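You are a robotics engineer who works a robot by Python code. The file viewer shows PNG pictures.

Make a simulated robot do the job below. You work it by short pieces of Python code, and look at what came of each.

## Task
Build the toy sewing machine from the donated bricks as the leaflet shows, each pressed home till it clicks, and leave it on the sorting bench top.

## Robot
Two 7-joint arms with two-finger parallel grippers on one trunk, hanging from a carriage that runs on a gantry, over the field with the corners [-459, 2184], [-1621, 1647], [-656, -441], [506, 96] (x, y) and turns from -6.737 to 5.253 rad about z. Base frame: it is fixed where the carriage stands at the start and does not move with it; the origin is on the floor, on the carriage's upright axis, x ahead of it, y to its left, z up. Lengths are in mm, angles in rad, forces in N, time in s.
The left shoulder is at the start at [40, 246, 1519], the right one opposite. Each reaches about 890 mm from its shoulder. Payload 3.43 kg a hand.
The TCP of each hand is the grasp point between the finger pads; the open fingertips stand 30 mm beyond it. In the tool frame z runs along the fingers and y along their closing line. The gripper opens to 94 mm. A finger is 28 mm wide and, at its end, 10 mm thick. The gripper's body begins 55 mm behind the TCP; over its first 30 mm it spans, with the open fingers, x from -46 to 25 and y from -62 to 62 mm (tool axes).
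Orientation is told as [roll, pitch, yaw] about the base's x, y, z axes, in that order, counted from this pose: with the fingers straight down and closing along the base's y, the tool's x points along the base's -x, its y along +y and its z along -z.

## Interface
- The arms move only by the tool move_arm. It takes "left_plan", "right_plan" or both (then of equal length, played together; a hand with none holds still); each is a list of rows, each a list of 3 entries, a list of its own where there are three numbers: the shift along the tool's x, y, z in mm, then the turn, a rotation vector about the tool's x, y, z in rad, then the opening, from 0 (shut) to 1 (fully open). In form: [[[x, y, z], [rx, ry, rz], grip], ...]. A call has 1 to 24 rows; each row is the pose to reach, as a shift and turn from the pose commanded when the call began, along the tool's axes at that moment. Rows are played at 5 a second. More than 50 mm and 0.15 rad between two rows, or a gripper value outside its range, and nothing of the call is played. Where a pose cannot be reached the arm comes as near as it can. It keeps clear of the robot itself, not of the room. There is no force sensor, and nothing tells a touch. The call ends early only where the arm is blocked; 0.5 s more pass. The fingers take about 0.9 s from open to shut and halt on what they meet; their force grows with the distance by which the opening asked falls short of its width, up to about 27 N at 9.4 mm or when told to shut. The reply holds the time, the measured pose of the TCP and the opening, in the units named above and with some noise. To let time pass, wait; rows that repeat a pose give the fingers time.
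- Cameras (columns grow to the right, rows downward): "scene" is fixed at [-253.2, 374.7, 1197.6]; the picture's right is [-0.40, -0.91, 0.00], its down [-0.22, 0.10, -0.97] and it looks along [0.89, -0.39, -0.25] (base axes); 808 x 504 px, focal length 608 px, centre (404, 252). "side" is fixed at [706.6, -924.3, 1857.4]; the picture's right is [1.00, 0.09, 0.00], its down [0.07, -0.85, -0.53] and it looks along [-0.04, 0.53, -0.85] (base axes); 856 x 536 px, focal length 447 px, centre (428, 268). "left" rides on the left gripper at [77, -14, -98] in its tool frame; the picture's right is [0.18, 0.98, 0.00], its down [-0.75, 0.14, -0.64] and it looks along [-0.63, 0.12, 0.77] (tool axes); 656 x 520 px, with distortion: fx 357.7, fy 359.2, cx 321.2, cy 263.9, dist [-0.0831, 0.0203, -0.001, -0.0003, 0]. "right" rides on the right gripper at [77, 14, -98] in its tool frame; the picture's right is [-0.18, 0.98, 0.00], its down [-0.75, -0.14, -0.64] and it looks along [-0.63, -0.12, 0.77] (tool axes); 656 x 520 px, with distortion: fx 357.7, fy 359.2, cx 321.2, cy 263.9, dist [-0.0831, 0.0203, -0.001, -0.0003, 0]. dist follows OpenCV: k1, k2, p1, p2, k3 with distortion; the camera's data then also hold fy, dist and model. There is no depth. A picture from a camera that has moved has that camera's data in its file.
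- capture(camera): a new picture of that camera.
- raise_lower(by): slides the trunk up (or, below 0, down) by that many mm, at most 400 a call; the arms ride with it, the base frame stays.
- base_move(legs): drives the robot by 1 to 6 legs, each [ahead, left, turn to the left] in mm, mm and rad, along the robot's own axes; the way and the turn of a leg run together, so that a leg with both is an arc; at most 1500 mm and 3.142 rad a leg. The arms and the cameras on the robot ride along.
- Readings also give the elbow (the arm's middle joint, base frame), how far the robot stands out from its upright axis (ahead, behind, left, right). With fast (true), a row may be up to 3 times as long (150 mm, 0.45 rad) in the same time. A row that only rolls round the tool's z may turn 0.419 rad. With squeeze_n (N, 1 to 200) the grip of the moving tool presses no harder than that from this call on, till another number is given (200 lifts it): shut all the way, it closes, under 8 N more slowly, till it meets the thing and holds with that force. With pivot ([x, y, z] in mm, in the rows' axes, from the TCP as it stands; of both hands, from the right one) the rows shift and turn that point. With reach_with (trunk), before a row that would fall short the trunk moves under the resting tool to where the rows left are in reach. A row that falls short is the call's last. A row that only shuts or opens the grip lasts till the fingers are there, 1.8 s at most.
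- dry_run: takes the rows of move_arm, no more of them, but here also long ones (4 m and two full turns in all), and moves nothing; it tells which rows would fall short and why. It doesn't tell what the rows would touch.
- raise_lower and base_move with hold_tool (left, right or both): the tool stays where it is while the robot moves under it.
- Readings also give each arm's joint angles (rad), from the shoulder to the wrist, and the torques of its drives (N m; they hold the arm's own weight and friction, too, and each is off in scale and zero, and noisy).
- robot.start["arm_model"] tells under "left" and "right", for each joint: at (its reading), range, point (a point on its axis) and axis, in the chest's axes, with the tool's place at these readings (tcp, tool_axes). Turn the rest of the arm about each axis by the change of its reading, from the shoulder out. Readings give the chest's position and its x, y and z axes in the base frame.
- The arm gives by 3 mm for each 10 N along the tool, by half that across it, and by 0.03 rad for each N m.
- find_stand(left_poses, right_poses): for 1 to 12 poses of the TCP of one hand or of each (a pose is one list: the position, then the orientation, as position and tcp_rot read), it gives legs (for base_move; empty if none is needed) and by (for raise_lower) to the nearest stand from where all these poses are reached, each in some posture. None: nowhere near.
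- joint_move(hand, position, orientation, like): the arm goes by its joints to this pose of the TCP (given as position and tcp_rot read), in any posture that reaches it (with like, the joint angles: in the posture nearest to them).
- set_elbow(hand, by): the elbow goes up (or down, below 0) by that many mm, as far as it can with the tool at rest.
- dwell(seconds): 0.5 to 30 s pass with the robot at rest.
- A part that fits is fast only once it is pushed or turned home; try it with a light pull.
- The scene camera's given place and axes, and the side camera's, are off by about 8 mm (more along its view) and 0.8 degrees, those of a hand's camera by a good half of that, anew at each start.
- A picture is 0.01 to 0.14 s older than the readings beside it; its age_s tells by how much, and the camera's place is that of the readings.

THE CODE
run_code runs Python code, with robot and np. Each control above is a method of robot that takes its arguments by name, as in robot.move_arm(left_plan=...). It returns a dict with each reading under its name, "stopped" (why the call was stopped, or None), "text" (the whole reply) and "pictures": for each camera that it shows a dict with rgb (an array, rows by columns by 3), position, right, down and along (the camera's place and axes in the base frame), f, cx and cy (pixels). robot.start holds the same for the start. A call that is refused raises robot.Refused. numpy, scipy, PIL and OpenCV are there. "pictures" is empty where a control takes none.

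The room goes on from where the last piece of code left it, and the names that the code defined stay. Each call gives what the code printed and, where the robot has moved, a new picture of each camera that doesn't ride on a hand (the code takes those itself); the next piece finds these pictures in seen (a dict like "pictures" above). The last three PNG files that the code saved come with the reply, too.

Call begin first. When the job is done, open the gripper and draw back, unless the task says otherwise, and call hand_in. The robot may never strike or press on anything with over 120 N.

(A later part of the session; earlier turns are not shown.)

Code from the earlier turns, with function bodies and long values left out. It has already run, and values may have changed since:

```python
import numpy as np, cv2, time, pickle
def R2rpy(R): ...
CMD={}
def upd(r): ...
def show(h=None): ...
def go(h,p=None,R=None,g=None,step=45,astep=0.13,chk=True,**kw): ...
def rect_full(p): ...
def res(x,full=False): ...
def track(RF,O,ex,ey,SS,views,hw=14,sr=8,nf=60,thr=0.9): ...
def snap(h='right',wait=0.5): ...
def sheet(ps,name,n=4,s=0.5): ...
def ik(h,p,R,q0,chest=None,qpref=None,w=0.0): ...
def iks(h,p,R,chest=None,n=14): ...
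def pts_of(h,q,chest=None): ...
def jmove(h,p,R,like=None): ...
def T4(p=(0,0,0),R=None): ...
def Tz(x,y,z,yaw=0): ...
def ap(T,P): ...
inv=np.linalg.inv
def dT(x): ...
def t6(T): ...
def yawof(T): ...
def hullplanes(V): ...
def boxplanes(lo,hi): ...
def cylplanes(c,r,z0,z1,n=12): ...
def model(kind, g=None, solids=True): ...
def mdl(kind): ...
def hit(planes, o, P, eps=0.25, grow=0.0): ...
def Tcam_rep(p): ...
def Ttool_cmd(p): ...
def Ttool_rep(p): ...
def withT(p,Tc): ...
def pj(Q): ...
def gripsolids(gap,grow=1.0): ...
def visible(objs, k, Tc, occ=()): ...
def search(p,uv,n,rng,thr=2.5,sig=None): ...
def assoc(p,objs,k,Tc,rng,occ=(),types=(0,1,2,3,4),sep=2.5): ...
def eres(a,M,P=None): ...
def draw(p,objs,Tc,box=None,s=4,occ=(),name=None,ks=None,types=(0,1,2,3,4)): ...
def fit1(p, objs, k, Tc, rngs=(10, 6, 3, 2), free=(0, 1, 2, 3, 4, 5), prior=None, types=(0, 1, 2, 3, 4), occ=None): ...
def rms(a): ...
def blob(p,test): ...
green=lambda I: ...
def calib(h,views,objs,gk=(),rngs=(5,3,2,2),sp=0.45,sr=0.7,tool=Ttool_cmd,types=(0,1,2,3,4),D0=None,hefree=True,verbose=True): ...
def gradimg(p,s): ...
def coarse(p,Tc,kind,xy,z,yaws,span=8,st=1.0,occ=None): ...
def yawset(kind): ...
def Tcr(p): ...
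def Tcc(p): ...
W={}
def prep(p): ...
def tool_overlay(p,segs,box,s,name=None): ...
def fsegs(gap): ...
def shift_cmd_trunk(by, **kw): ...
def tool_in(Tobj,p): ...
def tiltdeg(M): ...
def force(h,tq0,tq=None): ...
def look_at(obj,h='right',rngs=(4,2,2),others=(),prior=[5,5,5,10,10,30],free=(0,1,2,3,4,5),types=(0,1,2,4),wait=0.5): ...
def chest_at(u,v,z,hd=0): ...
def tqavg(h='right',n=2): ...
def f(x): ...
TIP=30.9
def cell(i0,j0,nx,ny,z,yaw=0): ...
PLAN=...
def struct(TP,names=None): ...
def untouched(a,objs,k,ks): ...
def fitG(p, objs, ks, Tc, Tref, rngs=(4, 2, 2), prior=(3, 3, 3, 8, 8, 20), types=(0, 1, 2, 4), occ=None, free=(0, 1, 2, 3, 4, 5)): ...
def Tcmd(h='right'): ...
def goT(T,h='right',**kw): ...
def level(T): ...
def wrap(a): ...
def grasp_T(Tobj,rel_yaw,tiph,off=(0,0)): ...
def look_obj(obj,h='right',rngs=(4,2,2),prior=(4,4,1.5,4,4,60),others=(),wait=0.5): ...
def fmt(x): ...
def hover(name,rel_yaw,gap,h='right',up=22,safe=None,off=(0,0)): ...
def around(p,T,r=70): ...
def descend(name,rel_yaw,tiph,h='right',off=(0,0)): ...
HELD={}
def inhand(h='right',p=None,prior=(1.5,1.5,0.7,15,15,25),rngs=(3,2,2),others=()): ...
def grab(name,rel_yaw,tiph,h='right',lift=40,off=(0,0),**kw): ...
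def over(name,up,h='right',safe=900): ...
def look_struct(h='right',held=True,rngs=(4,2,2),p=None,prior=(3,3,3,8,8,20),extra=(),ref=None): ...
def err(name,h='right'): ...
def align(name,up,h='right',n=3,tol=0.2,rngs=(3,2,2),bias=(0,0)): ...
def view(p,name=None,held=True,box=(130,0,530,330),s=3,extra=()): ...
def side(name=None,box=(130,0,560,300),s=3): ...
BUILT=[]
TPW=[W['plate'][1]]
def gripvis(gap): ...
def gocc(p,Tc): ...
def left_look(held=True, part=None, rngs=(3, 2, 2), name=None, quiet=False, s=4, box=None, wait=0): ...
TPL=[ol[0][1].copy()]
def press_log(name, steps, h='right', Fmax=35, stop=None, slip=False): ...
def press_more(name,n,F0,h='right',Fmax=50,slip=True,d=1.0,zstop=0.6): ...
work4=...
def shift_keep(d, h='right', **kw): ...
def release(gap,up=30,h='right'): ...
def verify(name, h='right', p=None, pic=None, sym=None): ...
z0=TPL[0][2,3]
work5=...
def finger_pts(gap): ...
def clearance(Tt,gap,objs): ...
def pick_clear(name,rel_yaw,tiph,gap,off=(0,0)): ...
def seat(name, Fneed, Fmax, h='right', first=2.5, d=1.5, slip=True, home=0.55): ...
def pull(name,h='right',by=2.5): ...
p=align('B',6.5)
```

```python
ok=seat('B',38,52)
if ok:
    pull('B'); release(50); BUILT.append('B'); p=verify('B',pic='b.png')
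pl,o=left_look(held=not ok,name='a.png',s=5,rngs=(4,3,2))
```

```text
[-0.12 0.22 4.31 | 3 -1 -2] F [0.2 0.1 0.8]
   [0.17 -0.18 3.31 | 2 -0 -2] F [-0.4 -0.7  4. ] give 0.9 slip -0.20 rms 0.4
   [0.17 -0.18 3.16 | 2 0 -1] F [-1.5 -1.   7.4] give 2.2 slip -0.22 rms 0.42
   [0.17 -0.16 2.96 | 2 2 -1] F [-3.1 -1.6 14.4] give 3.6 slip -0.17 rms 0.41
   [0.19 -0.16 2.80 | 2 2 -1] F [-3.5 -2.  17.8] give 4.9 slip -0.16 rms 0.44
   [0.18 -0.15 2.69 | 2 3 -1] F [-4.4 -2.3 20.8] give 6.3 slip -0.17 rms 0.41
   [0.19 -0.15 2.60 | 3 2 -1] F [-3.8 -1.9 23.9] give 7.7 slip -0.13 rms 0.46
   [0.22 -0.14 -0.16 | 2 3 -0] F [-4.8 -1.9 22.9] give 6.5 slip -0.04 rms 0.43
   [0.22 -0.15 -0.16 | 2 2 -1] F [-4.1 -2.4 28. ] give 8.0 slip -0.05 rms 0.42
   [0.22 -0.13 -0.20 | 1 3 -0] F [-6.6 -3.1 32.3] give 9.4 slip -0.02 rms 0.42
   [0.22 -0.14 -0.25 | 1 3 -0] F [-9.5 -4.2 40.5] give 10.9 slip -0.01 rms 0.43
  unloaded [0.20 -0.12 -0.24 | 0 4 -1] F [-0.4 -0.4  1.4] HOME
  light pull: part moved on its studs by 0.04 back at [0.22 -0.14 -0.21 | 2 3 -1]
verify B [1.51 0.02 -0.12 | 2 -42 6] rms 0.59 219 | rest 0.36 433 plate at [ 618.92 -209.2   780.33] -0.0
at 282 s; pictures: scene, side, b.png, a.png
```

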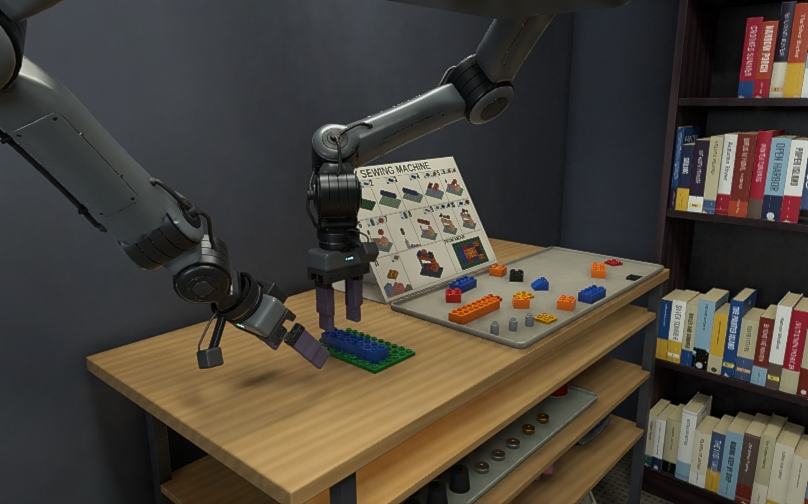

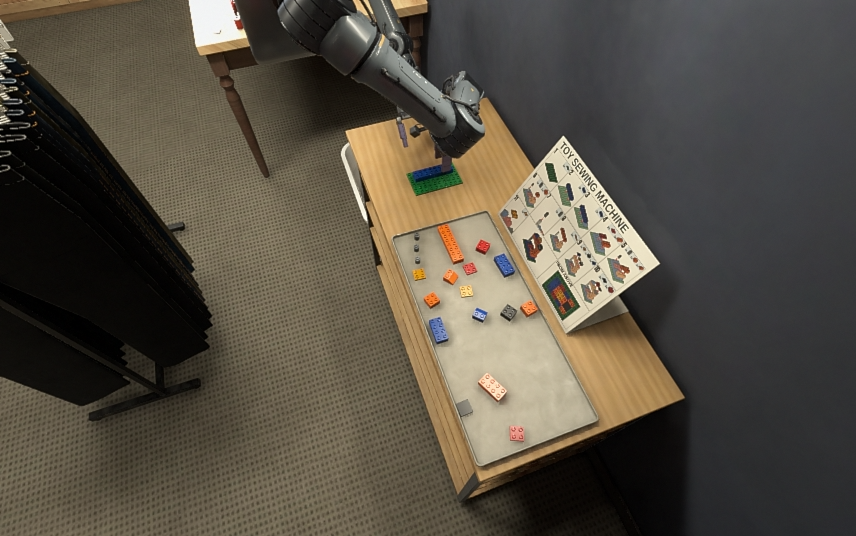

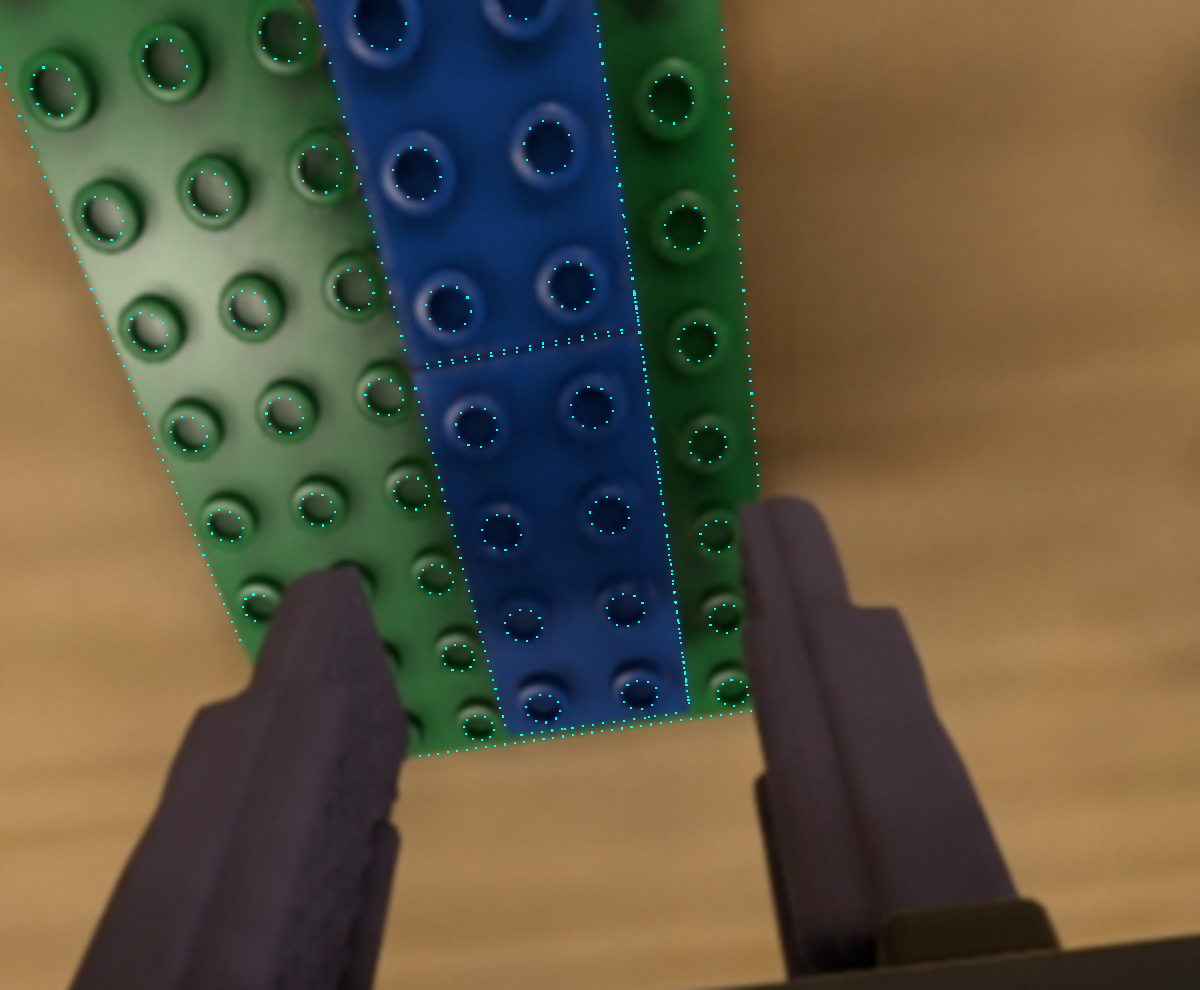

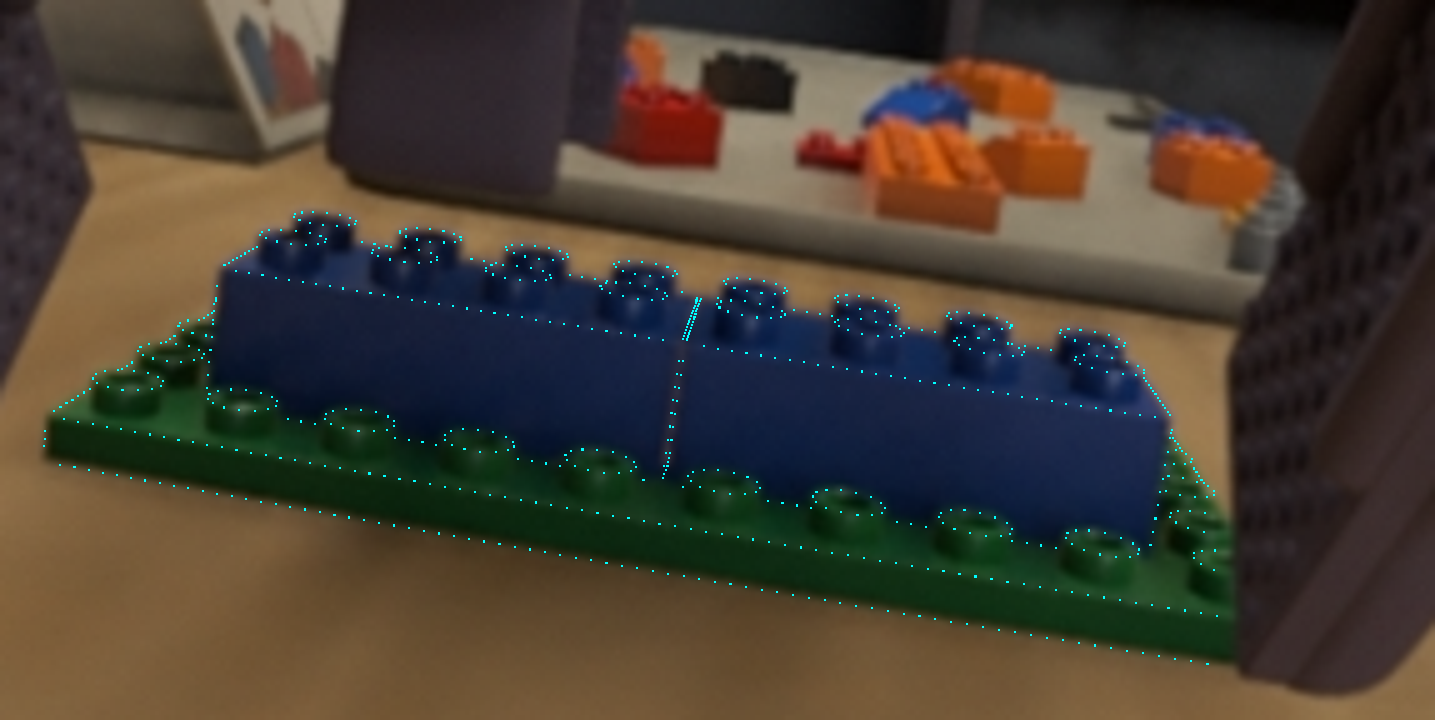

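```python
RZ=lambda a: Tz(0,0,0,a)
p=hover('blu1',-np.pi/2,80,off=(0,1))
draw(p,[o for n,o in W.items() if n!='plate'],Tcc(p),box=(0,0,656,340),s=1.5,occ=gocc(p,Tcc(p)),name='c.png',types=(0,1,2,4))
p=descend('blu1',-np.pi/2,8,off=(0,1)); p=grab('blu1',-np.pi/2,8,off=(0,1)); W.pop('blu1')
HELD['sym']=RZ(np.pi)
over('C',30)
p=align('C',27,rngs=(6,3,2),bias=(0,-1.2),n=1)
view(p,'b.png'); pl,o=left_look(name='a.png',s=5,rngs=(4,3,2)); show('right')
```

```text
hover blu1 [ 442.21 -712.44  783.  ] 1.536 moved [1.64 1.08 -0.30 | 2 2 -9] rms 0.3 226
at grasp: tool off by [0.11 -0.05 -0.90 | 0 0 -1] rms 0.21 224
in hand vs ideal [0.01 -0.24 -1.04 | -13 1 -1] rms 0.23 181 gap 62.5
 align [-0.27 -0.33 29.03 | 1 7 1] rms 0.31 593
 align [-0.32 0.82 27.65 | -1 -2 1] rms 0.29 543
 side view: part differs by [-0.20 -0.00 0.74 | 0 -1 0] rms 0.81 229 | struct rms 0.61 974
right pos [ 586.98 -227.82  853.7 ] rpy [0.003, 0.01, 1.571] gap 62.5 cmd-meas [-0.52  0.1   0.48] q [0.763, 0.499, -1.642, 1.676, -1.129, -0.74, 1.033]
at 300 s; pictures: scene, side, c.png, b.png, a.png
```

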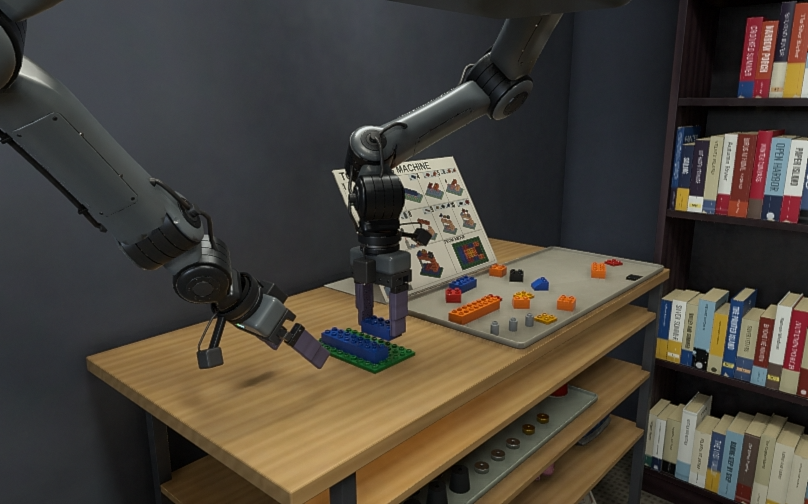

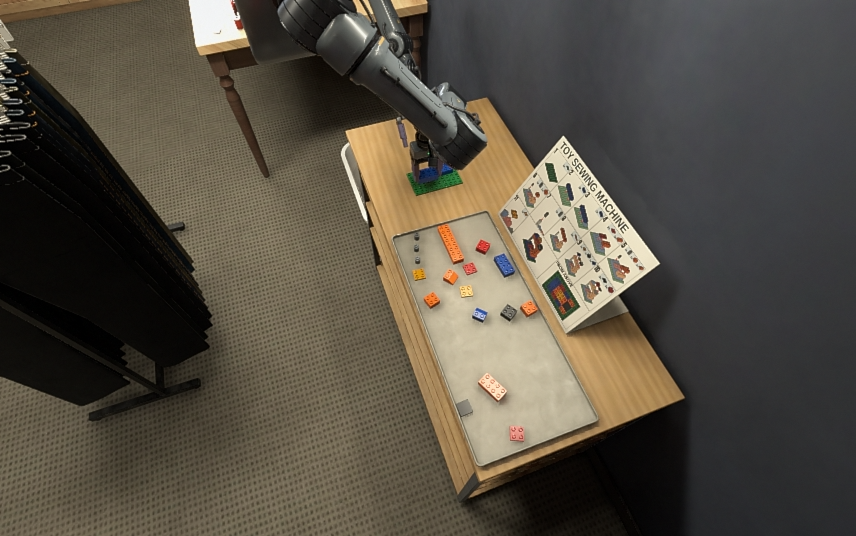

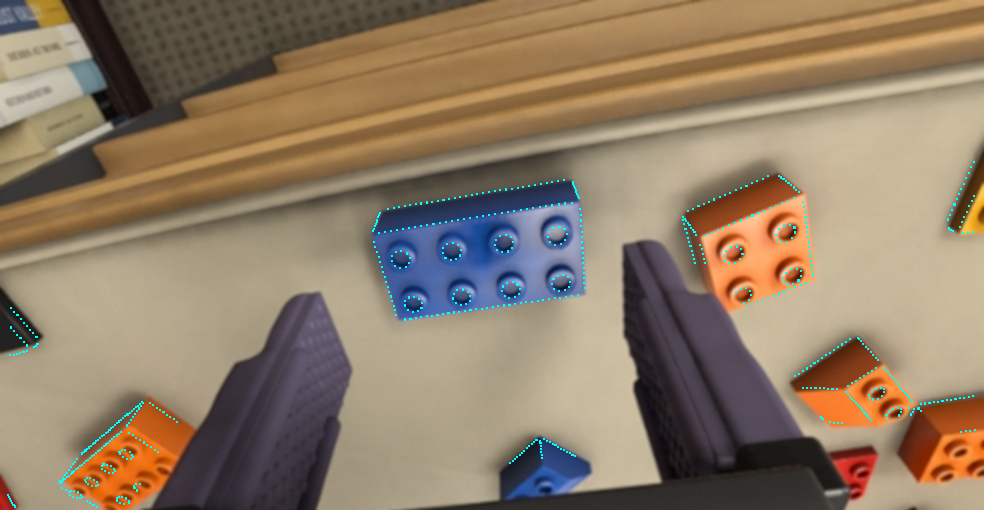

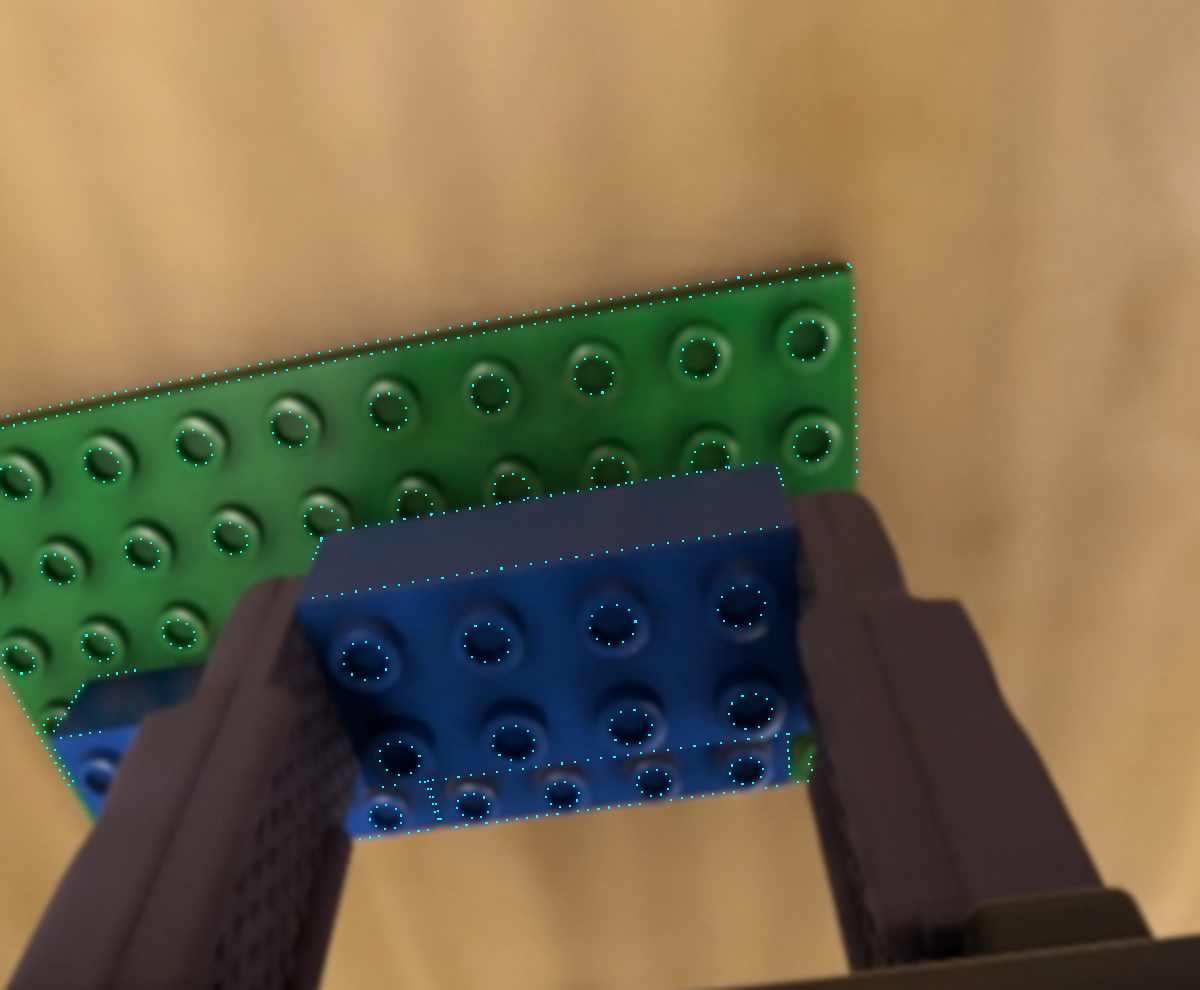

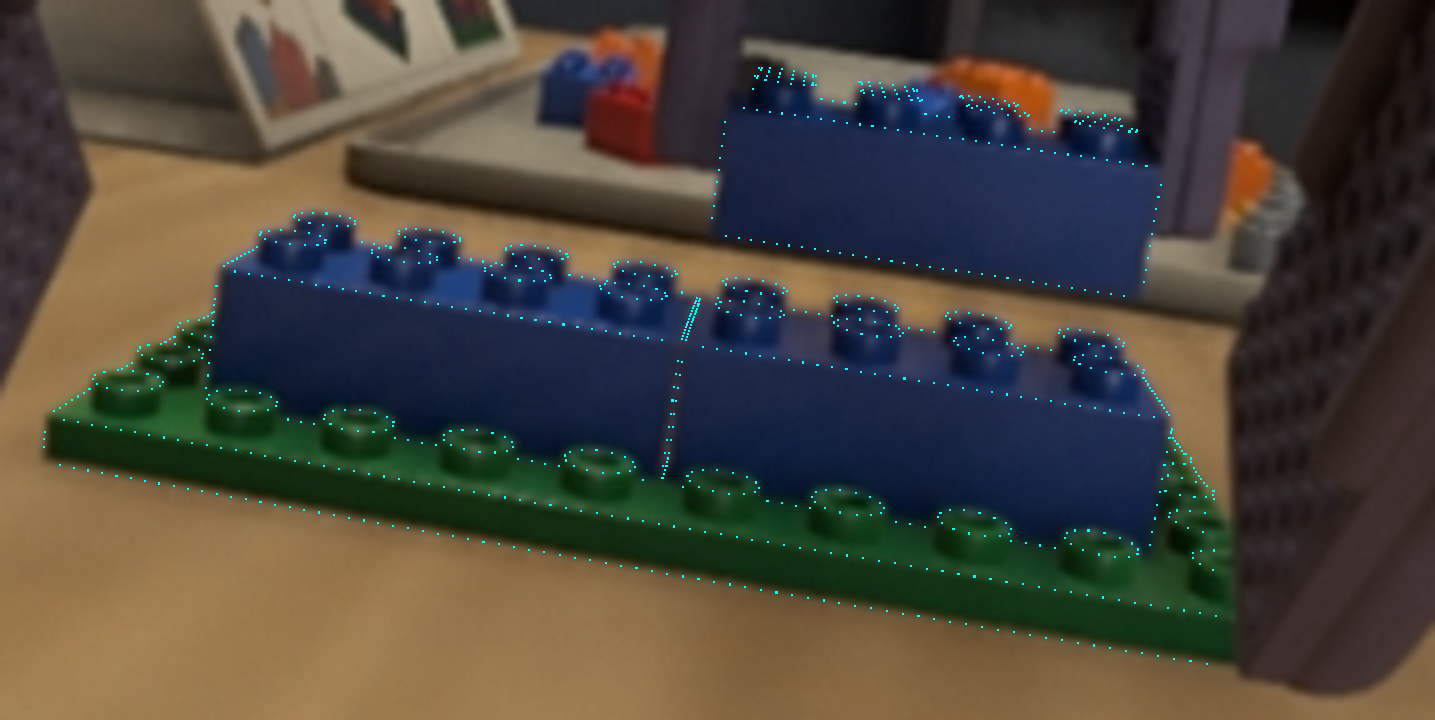

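```python
p,M=inhand(prior=(1.5,1.5,0.7,4,4,25),others=struct(TPW[0]))
HELD['M0']=HELD['ideal']@T4(t6(inv(HELD['ideal'])@M)[:3]); p,M=inhand(prior=(1.5,1.5,0.7,4,4,10),others=struct(TPW[0])); HELD['M']=M
p=align('C',26,bias=(0,-1.0),n=1)
p=align('C',8,bias=(0,-0.7),n=1)
p=align('C',6.5,tol=0.3)
ok=seat('C',38,52)
if ok:
    pull('C'); release(74); BUILT.append('C'); p=verify('C',pic='b.png')
pl,o=left_look(held=not ok,name='a.png',s=5,rngs=(4,3,2))
```

```text
in hand vs ideal [-0.03 -0.37 -1.18 | -12 -0 -4] rms 0.43 164 gap 62.5
in hand vs ideal [-0.03 -0.29 -1.12 | -8 -1 -3] rms 0.44 161 gap 62.5
 align [-0.41 0.86 27.60 | 4 -3 0] rms 0.3 545
 align [0.32 1.45 25.58 | -1 3 -0] rms 0.3 526
 align [0.31 1.50 25.56 | -2 4 -0] rms 0.29 528
 align [0.24 1.08 7.88 | 4 -3 0] rms 0.3 506
 align [0.29 1.08 7.94 | 4 -3 0] rms 0.27 505
 align [-0.21 -0.61 6.84 | -1 3 1] rms 0.28 519
 align [-0.36 -0.06 6.25 | -1 3 0] rms 0.29 515
 align [0.39 0.66 6.14 | 4 -3 0] rms 0.3 511
   [0.54 0.62 5.10 | 4 -3 0] F [ 0.2  0.1 -0.4]
   [0.26 0.71 3.96 | 4 -1 0] F [ 0.3 -0.5  2.9] give 1.5 slip -0.02 rms 0.3
   [0.23 0.70 3.88 | 3 0 1] F [-0.9 -0.7  7.4] give 3.0 slip -0.04 rms 0.31
   [0.19 0.70 3.79 | 1 3 1] F [-2.2 -1.6 13.6] give 4.5 slip -0.02 rms 0.3
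   [0.16 0.69 3.75 | -0 4 2] F [-2.9 -2.2 18.4] give 6.0 slip -0.01 rms 0.31
   [0.15 0.69 3.69 | -2 3 3] F [-4.3 -3.  25.2] give 7.5 slip 0.01 rms 0.3
   [0.18 0.78 3.37 | -3 1 4] F [-4.8 -3.2 27.2] give 8.6 slip 0.13 rms 0.31
   [0.20 0.80 3.26 | -1 -1 4] F [-5.4 -3.5 32.6] give 9.9 slip 0.23 rms 0.31
   [0.23 0.78 3.04 | 1 -6 3] F [-6.9 -4.4 41.1] give 11.0 slip 0.37 rms 0.29
   [0.26 0.75 2.88 | 1 -9 2] F [-6.9 -4.4 43.1] give 12.2 slip 0.55 rms 0.32
   [0.27 0.66 2.09 | -0 -9 2] F [-7.1 -4.8 45.1] give 13.0 slip 1.18 rms 0.31
   [0.20 0.50 0.46 | -1 -7 1] F [-6.2 -3.9 45.4] give 12.9 slip 2.45 rms 0.35
  unloaded [1.12 1.31 0.85 | 0 -5 -4] F [-0.2 -0.4  1.1] NOT HOME
 side view: part differs by [-0.90 0.00 -1.28 | 0 7 0] rms 0.96 115 | struct rms 0.59 948
at 322 s; pictures: scene, side, a.png
```

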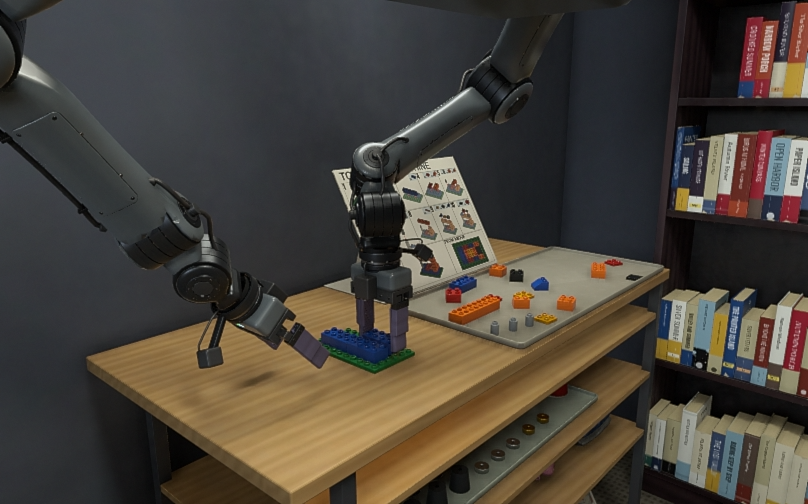

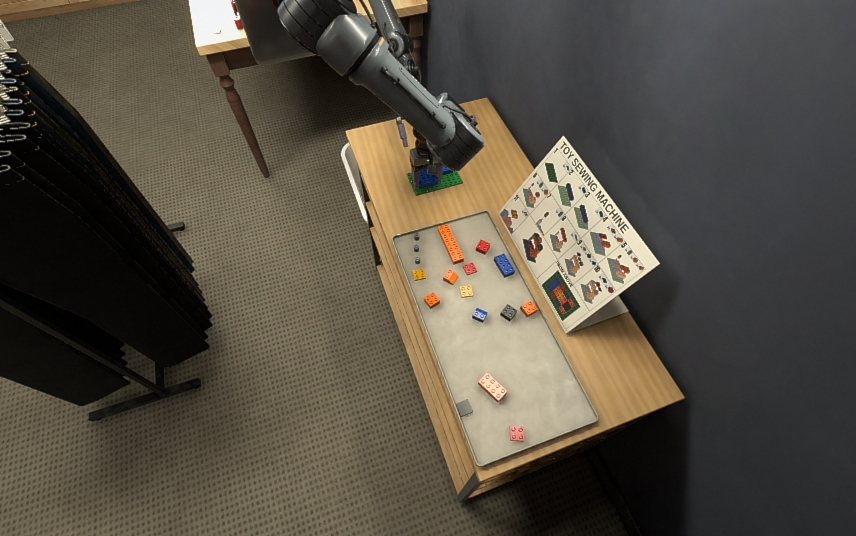

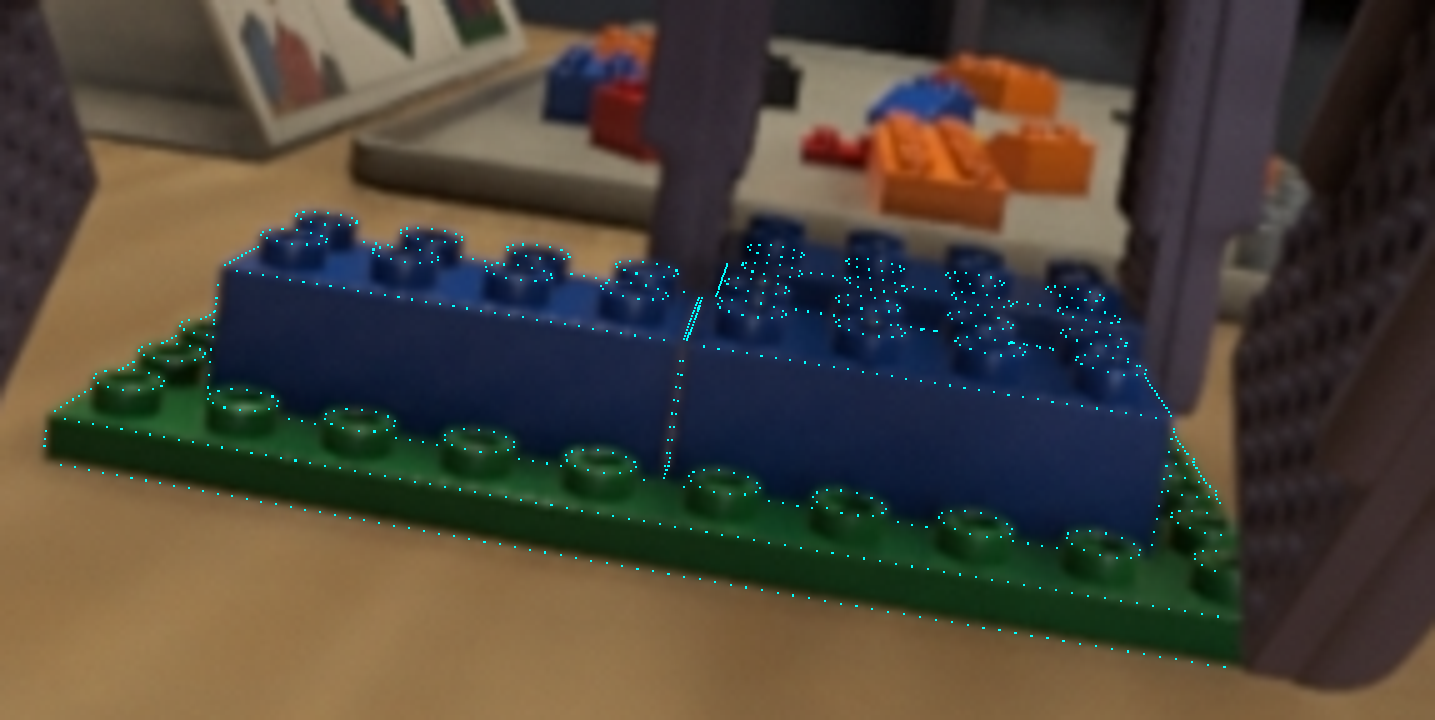

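```python
go('right',CMD['right'][0]+[0,0,3],chk=False)
p,a=look_struct(rngs=(8,4,2)); print(fmt(err('C')),TPW[0][:3,3],yawof(TPW[0]),rms(a))
HELD['M0']=HELD['M']@T4((0,0,3))
p,M=inhand(p=p,prior=(1.5,1.5,1.5,15,15,10),rngs=(5,3,2,2),others=struct(TPW[0])); HELD['M']=M; HELD['M0']=M
p,a=look_struct(p=p); print(fmt(err('C')),rms(a))
view(p,'b.png'); pl,o=left_look(name='a.png',s=5,rngs=(4,3,2))
```

```text
[1.32 1.18 3.78 | 0 -4 -4] [ 619.31 -208.37  779.98] -0.0007483048026511475 0.29
in hand vs ideal [-0.02 0.03 2.21 | -19 4 0] rms 0.42 159 gap 62.4
[1.32 1.47 7.11 | -11 1 -1] 0.3
 side view: part differs by [0.13 0.00 1.03 | 23 -5 -0] rms 0.87 189 | struct rms 0.56 954
at 323 s; pictures: scene, side, b.png, a.png
```

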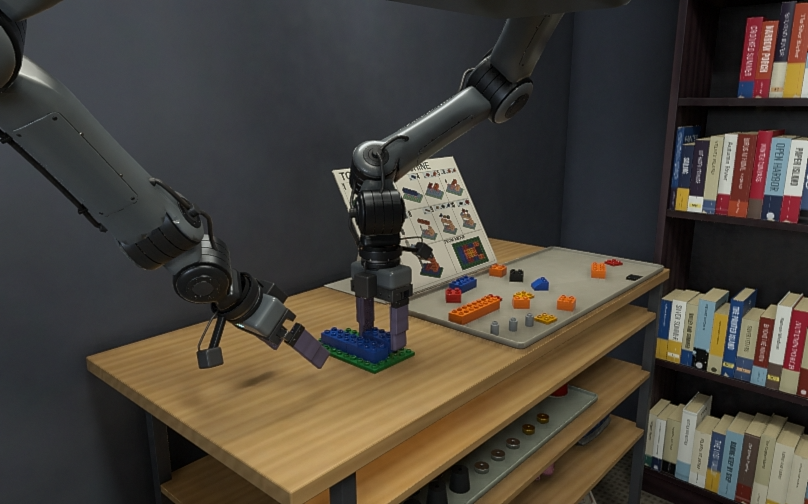

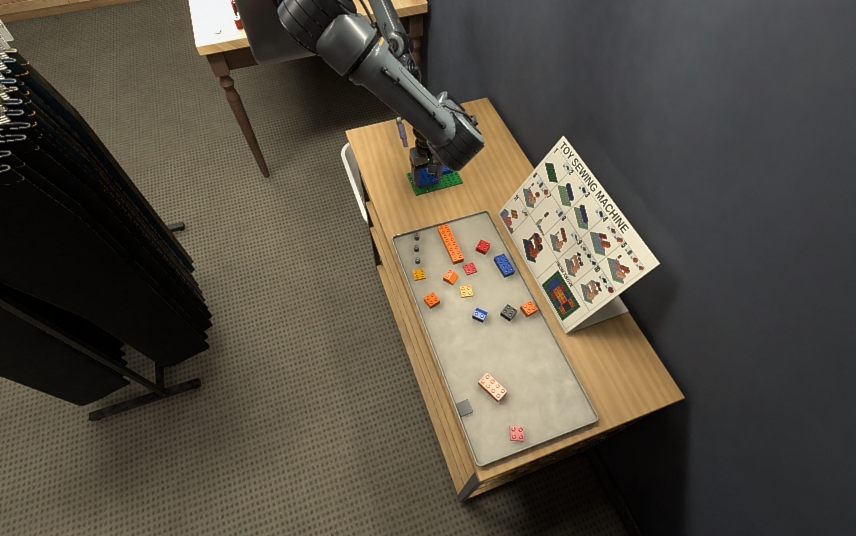

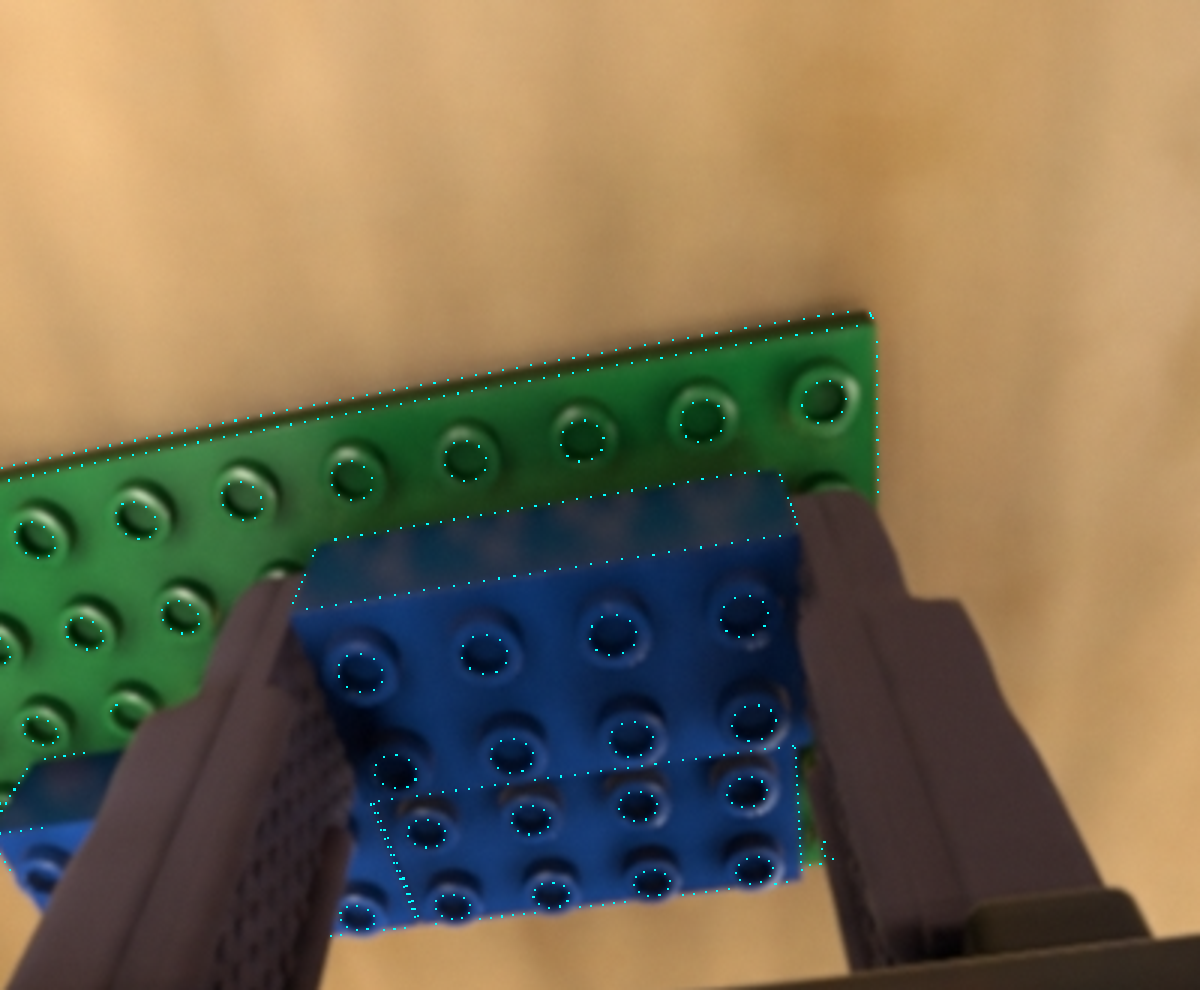

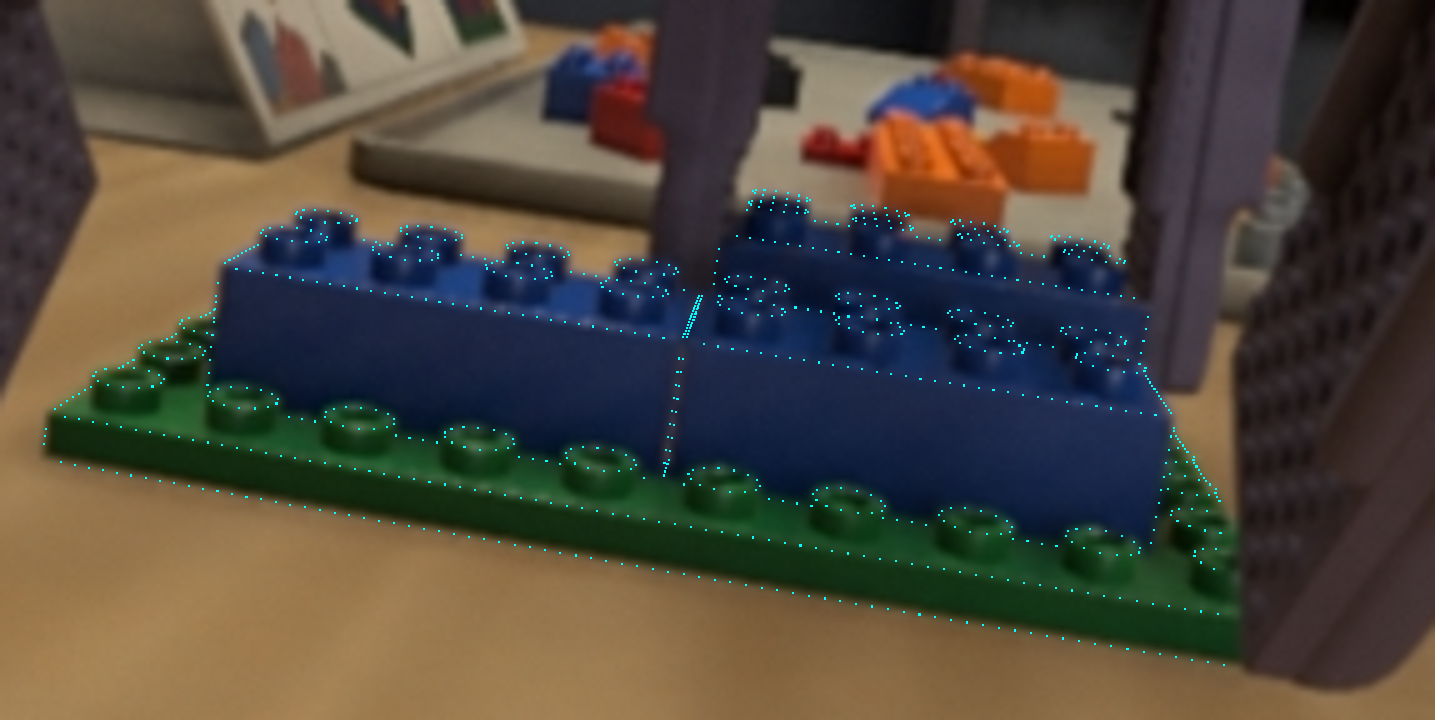

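```python
work6=r'''
AIM=np.array([-0.17,-0.15,0])
def err_t(name,h='right'):
    # offset of the held part from home, in my bench axes, less the reading that a seated part gives
    Th=TPW[0]@PLAN[name][1]; d=(Tcmd(h)@HELD['M'])[:3,3]-Th[:3,3]-CMD[h][1]@AIM
    return TPW[0][:3,:3].T@d
def fine(name,z,h='right',tol=0.18,n=10,bias=(0,0),gain=0.6,quiet=False):
    out=[]
    for i in range(n+1):
        p,a=look_struct(h,rngs=(3,2)); e=err_t(name,h)-[bias[0],bias[1],z]; out.append(e)
        if (np.abs(e[:2]).max()<tol and abs(e[2])<0.6) or i==n: break
        g=np.where(np.abs(e)>1.5,0.85,gain); g[:2]*=np.abs(e[:2])>0.08; g[2]=1.0 if abs(e[2])>0.4 else 0
        go(h,CMD[h][0]-TPW[0][:3,:3]@(e*g),None,step=6,chk=False)
    if not quiet: print(' fine',' '.join('(%.2f %.2f %.2f)'%tuple(o) for o in out),'|',fmt(err(name,h)),'rms',rms(a))
    return p
def enter(name,h='right',tries=4,bias=(0,0),tol=0.32,z0=5.2,Ft=2.0,zmin=2.6):
    # come down till the first touch; only accept it when the part is on centre
    for t in range(tries):
        fine(name,z0,h,bias=bias); tq0=tqavg(h,2); log=[]
        for i in range(10):
            e=err_t(name,h)-[bias[0],bias[1],0]; c=-0.5*e*(np.abs(e)>0.12)*(e[2]>4.4); c[2]=-0.6
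            go(h,CMD[h][0]+TPW[0][:3,:3]@c,None,chk=False)
            p,a=look_struct(h,rngs=(3,2)); e=err_t(name,h)-[bias[0],bias[1],0]; F=force(h,tq0); log.append('(%.2f %.2f %.2f F%.1f)'%(e[0],e[1],e[2],F[2]))
            if F[2]>Ft or e[2]<zmin: break
        print(' down',' '.join(log))
        if np.abs(e[:2]).max()<tol or e[2]<3.3: return tq0,F
        shift_keep([0,0,max(F[2],0)/3.4],h); go(h,CMD[h][0]+[0,0,1.0],None,chk=False)
    return None,None
def push(name,tq0,Fneed,Fmax,h='right',d=1.5,slip=True,home=0.55,maxslip=0.9):
    nz=TPW[0][:3,2].copy(); F=force(h,tq0); z0=TPW[0][2,3]+max(F[2],0)/3.4; ok=False; out=[]
    for i in range(30):
        go(h,CMD[h][0]-nz*d,None,chk=False)
        p,a=look_struct(h,rngs=(8,4,2)); F=force(h,tq0); e=err_t(name,h); sl=0
        if slip:
            T,b=fit1(p,[(HELD['kind'],Ttool_cmd(p)@HELD['M'])],0,Tcc(p),rngs=(4,2),free=(2,),types=(0,1,2,4) if HELD['kind'][0]!='round' else (0,1,2,3,4)); sl=(inv(Ttool_cmd(p)@HELD['M'])@T)[2,3]
        over_=z0-TPW[0][2,3]
        print('   (%.2f %.2f %.2f)'%tuple(e),'F %.1f give %.1f slip %.2f'%(F[2],over_,sl),'rms',rms(a))
        if e[2]+sl<home and F[2]>=Fneed: ok=True; break
        if F[2]>Fmax or over_*3.3>Fmax+8 or sl>maxslip: break
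    shift_keep([0,0,max(0,over_-0.3)],h,step=4); p,a=look_struct(h,rngs=(4,2,2)); print('  unloaded',fmt(err(name,h)),'F',np.round(force(h,tq0),1),'HOME' if ok else 'NOT HOME')
    return ok
'''
open('work6.py','w').write(work6); exec(work6)
tq0,F=enter('C')
print(fmt(err('C')))
```

```text
fine (-1.53 -1.55 1.84) (-0.02 0.04 -0.09) | [-0.13 -0.21 5.11 | -11 -0 -1] rms 0.31
 down (-0.00 0.02 5.04 F-0.6) (-0.05 0.08 3.98 F-0.5) (-0.19 0.10 3.21 F0.9) (-0.20 0.09 3.11 F3.2)
[0.05 -0.26 3.11 | -11 -0 -1]
at 329 s; pictures: scene, side
```

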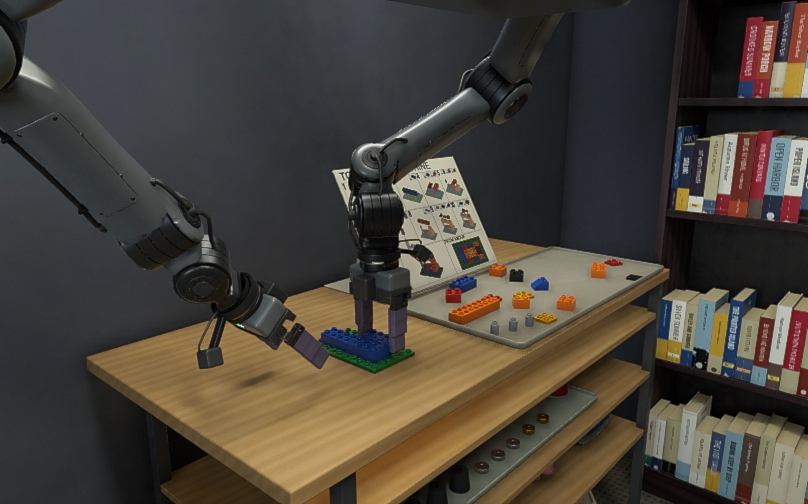

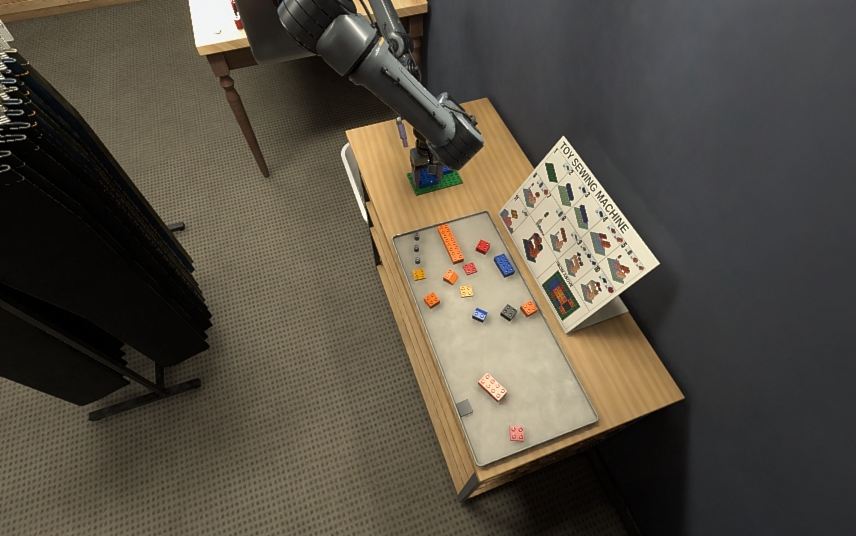

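```python
ok=push('C',tq0,36,44)
if ok:
    pull('C'); release(74); BUILT.append('C'); p=verify('C',pic='b.png')
pl,o=left_look(held=not ok,name='a.png',s=5,rngs=(4,3,2))
```

```text
(-0.18 0.10 2.98) F 6.8 give 2.3 slip 0.05 rms 0.32
   (-0.18 0.10 2.88) F 10.8 give 3.7 slip 0.03 rms 0.31
   (-0.15 0.08 2.83) F 13.9 give 5.1 slip 0.03 rms 0.31
   (-0.16 0.10 2.61) F 21.5 give 6.3 slip 0.05 rms 0.32
   (-0.16 0.11 2.43) F 25.0 give 7.6 slip 0.05 rms 0.32
   (-0.15 0.10 2.24) F 28.5 give 8.9 slip 0.05 rms 0.31
   (-0.17 0.12 -0.37) F 26.6 give 7.9 slip -0.09 rms 0.34
   (-0.17 0.11 -0.36) F 33.8 give 9.4 slip -0.07 rms 0.32
   (-0.17 0.13 -0.40) F 34.2 give 10.8 slip -0.09 rms 0.35
   (-0.17 0.13 -0.42) F 44.7 give 12.3 slip -0.05 rms 0.34
  unloaded [0.03 -0.29 -0.40 | -11 -3 -0] F [-0.1 -0.6  0.9] HOME
  light pull: part moved on its studs by 0.00 back at [0.03 -0.30 -0.40 | -10 -3 -0]
verify C [-0.06 0.16 -0.16 | 7 2 -1] rms 0.33 250 | rest 0.28 613 plate at [ 621.15 -208.87  780.01] -0.002
at 345 s; pictures: scene, side, b.png, a.png
```

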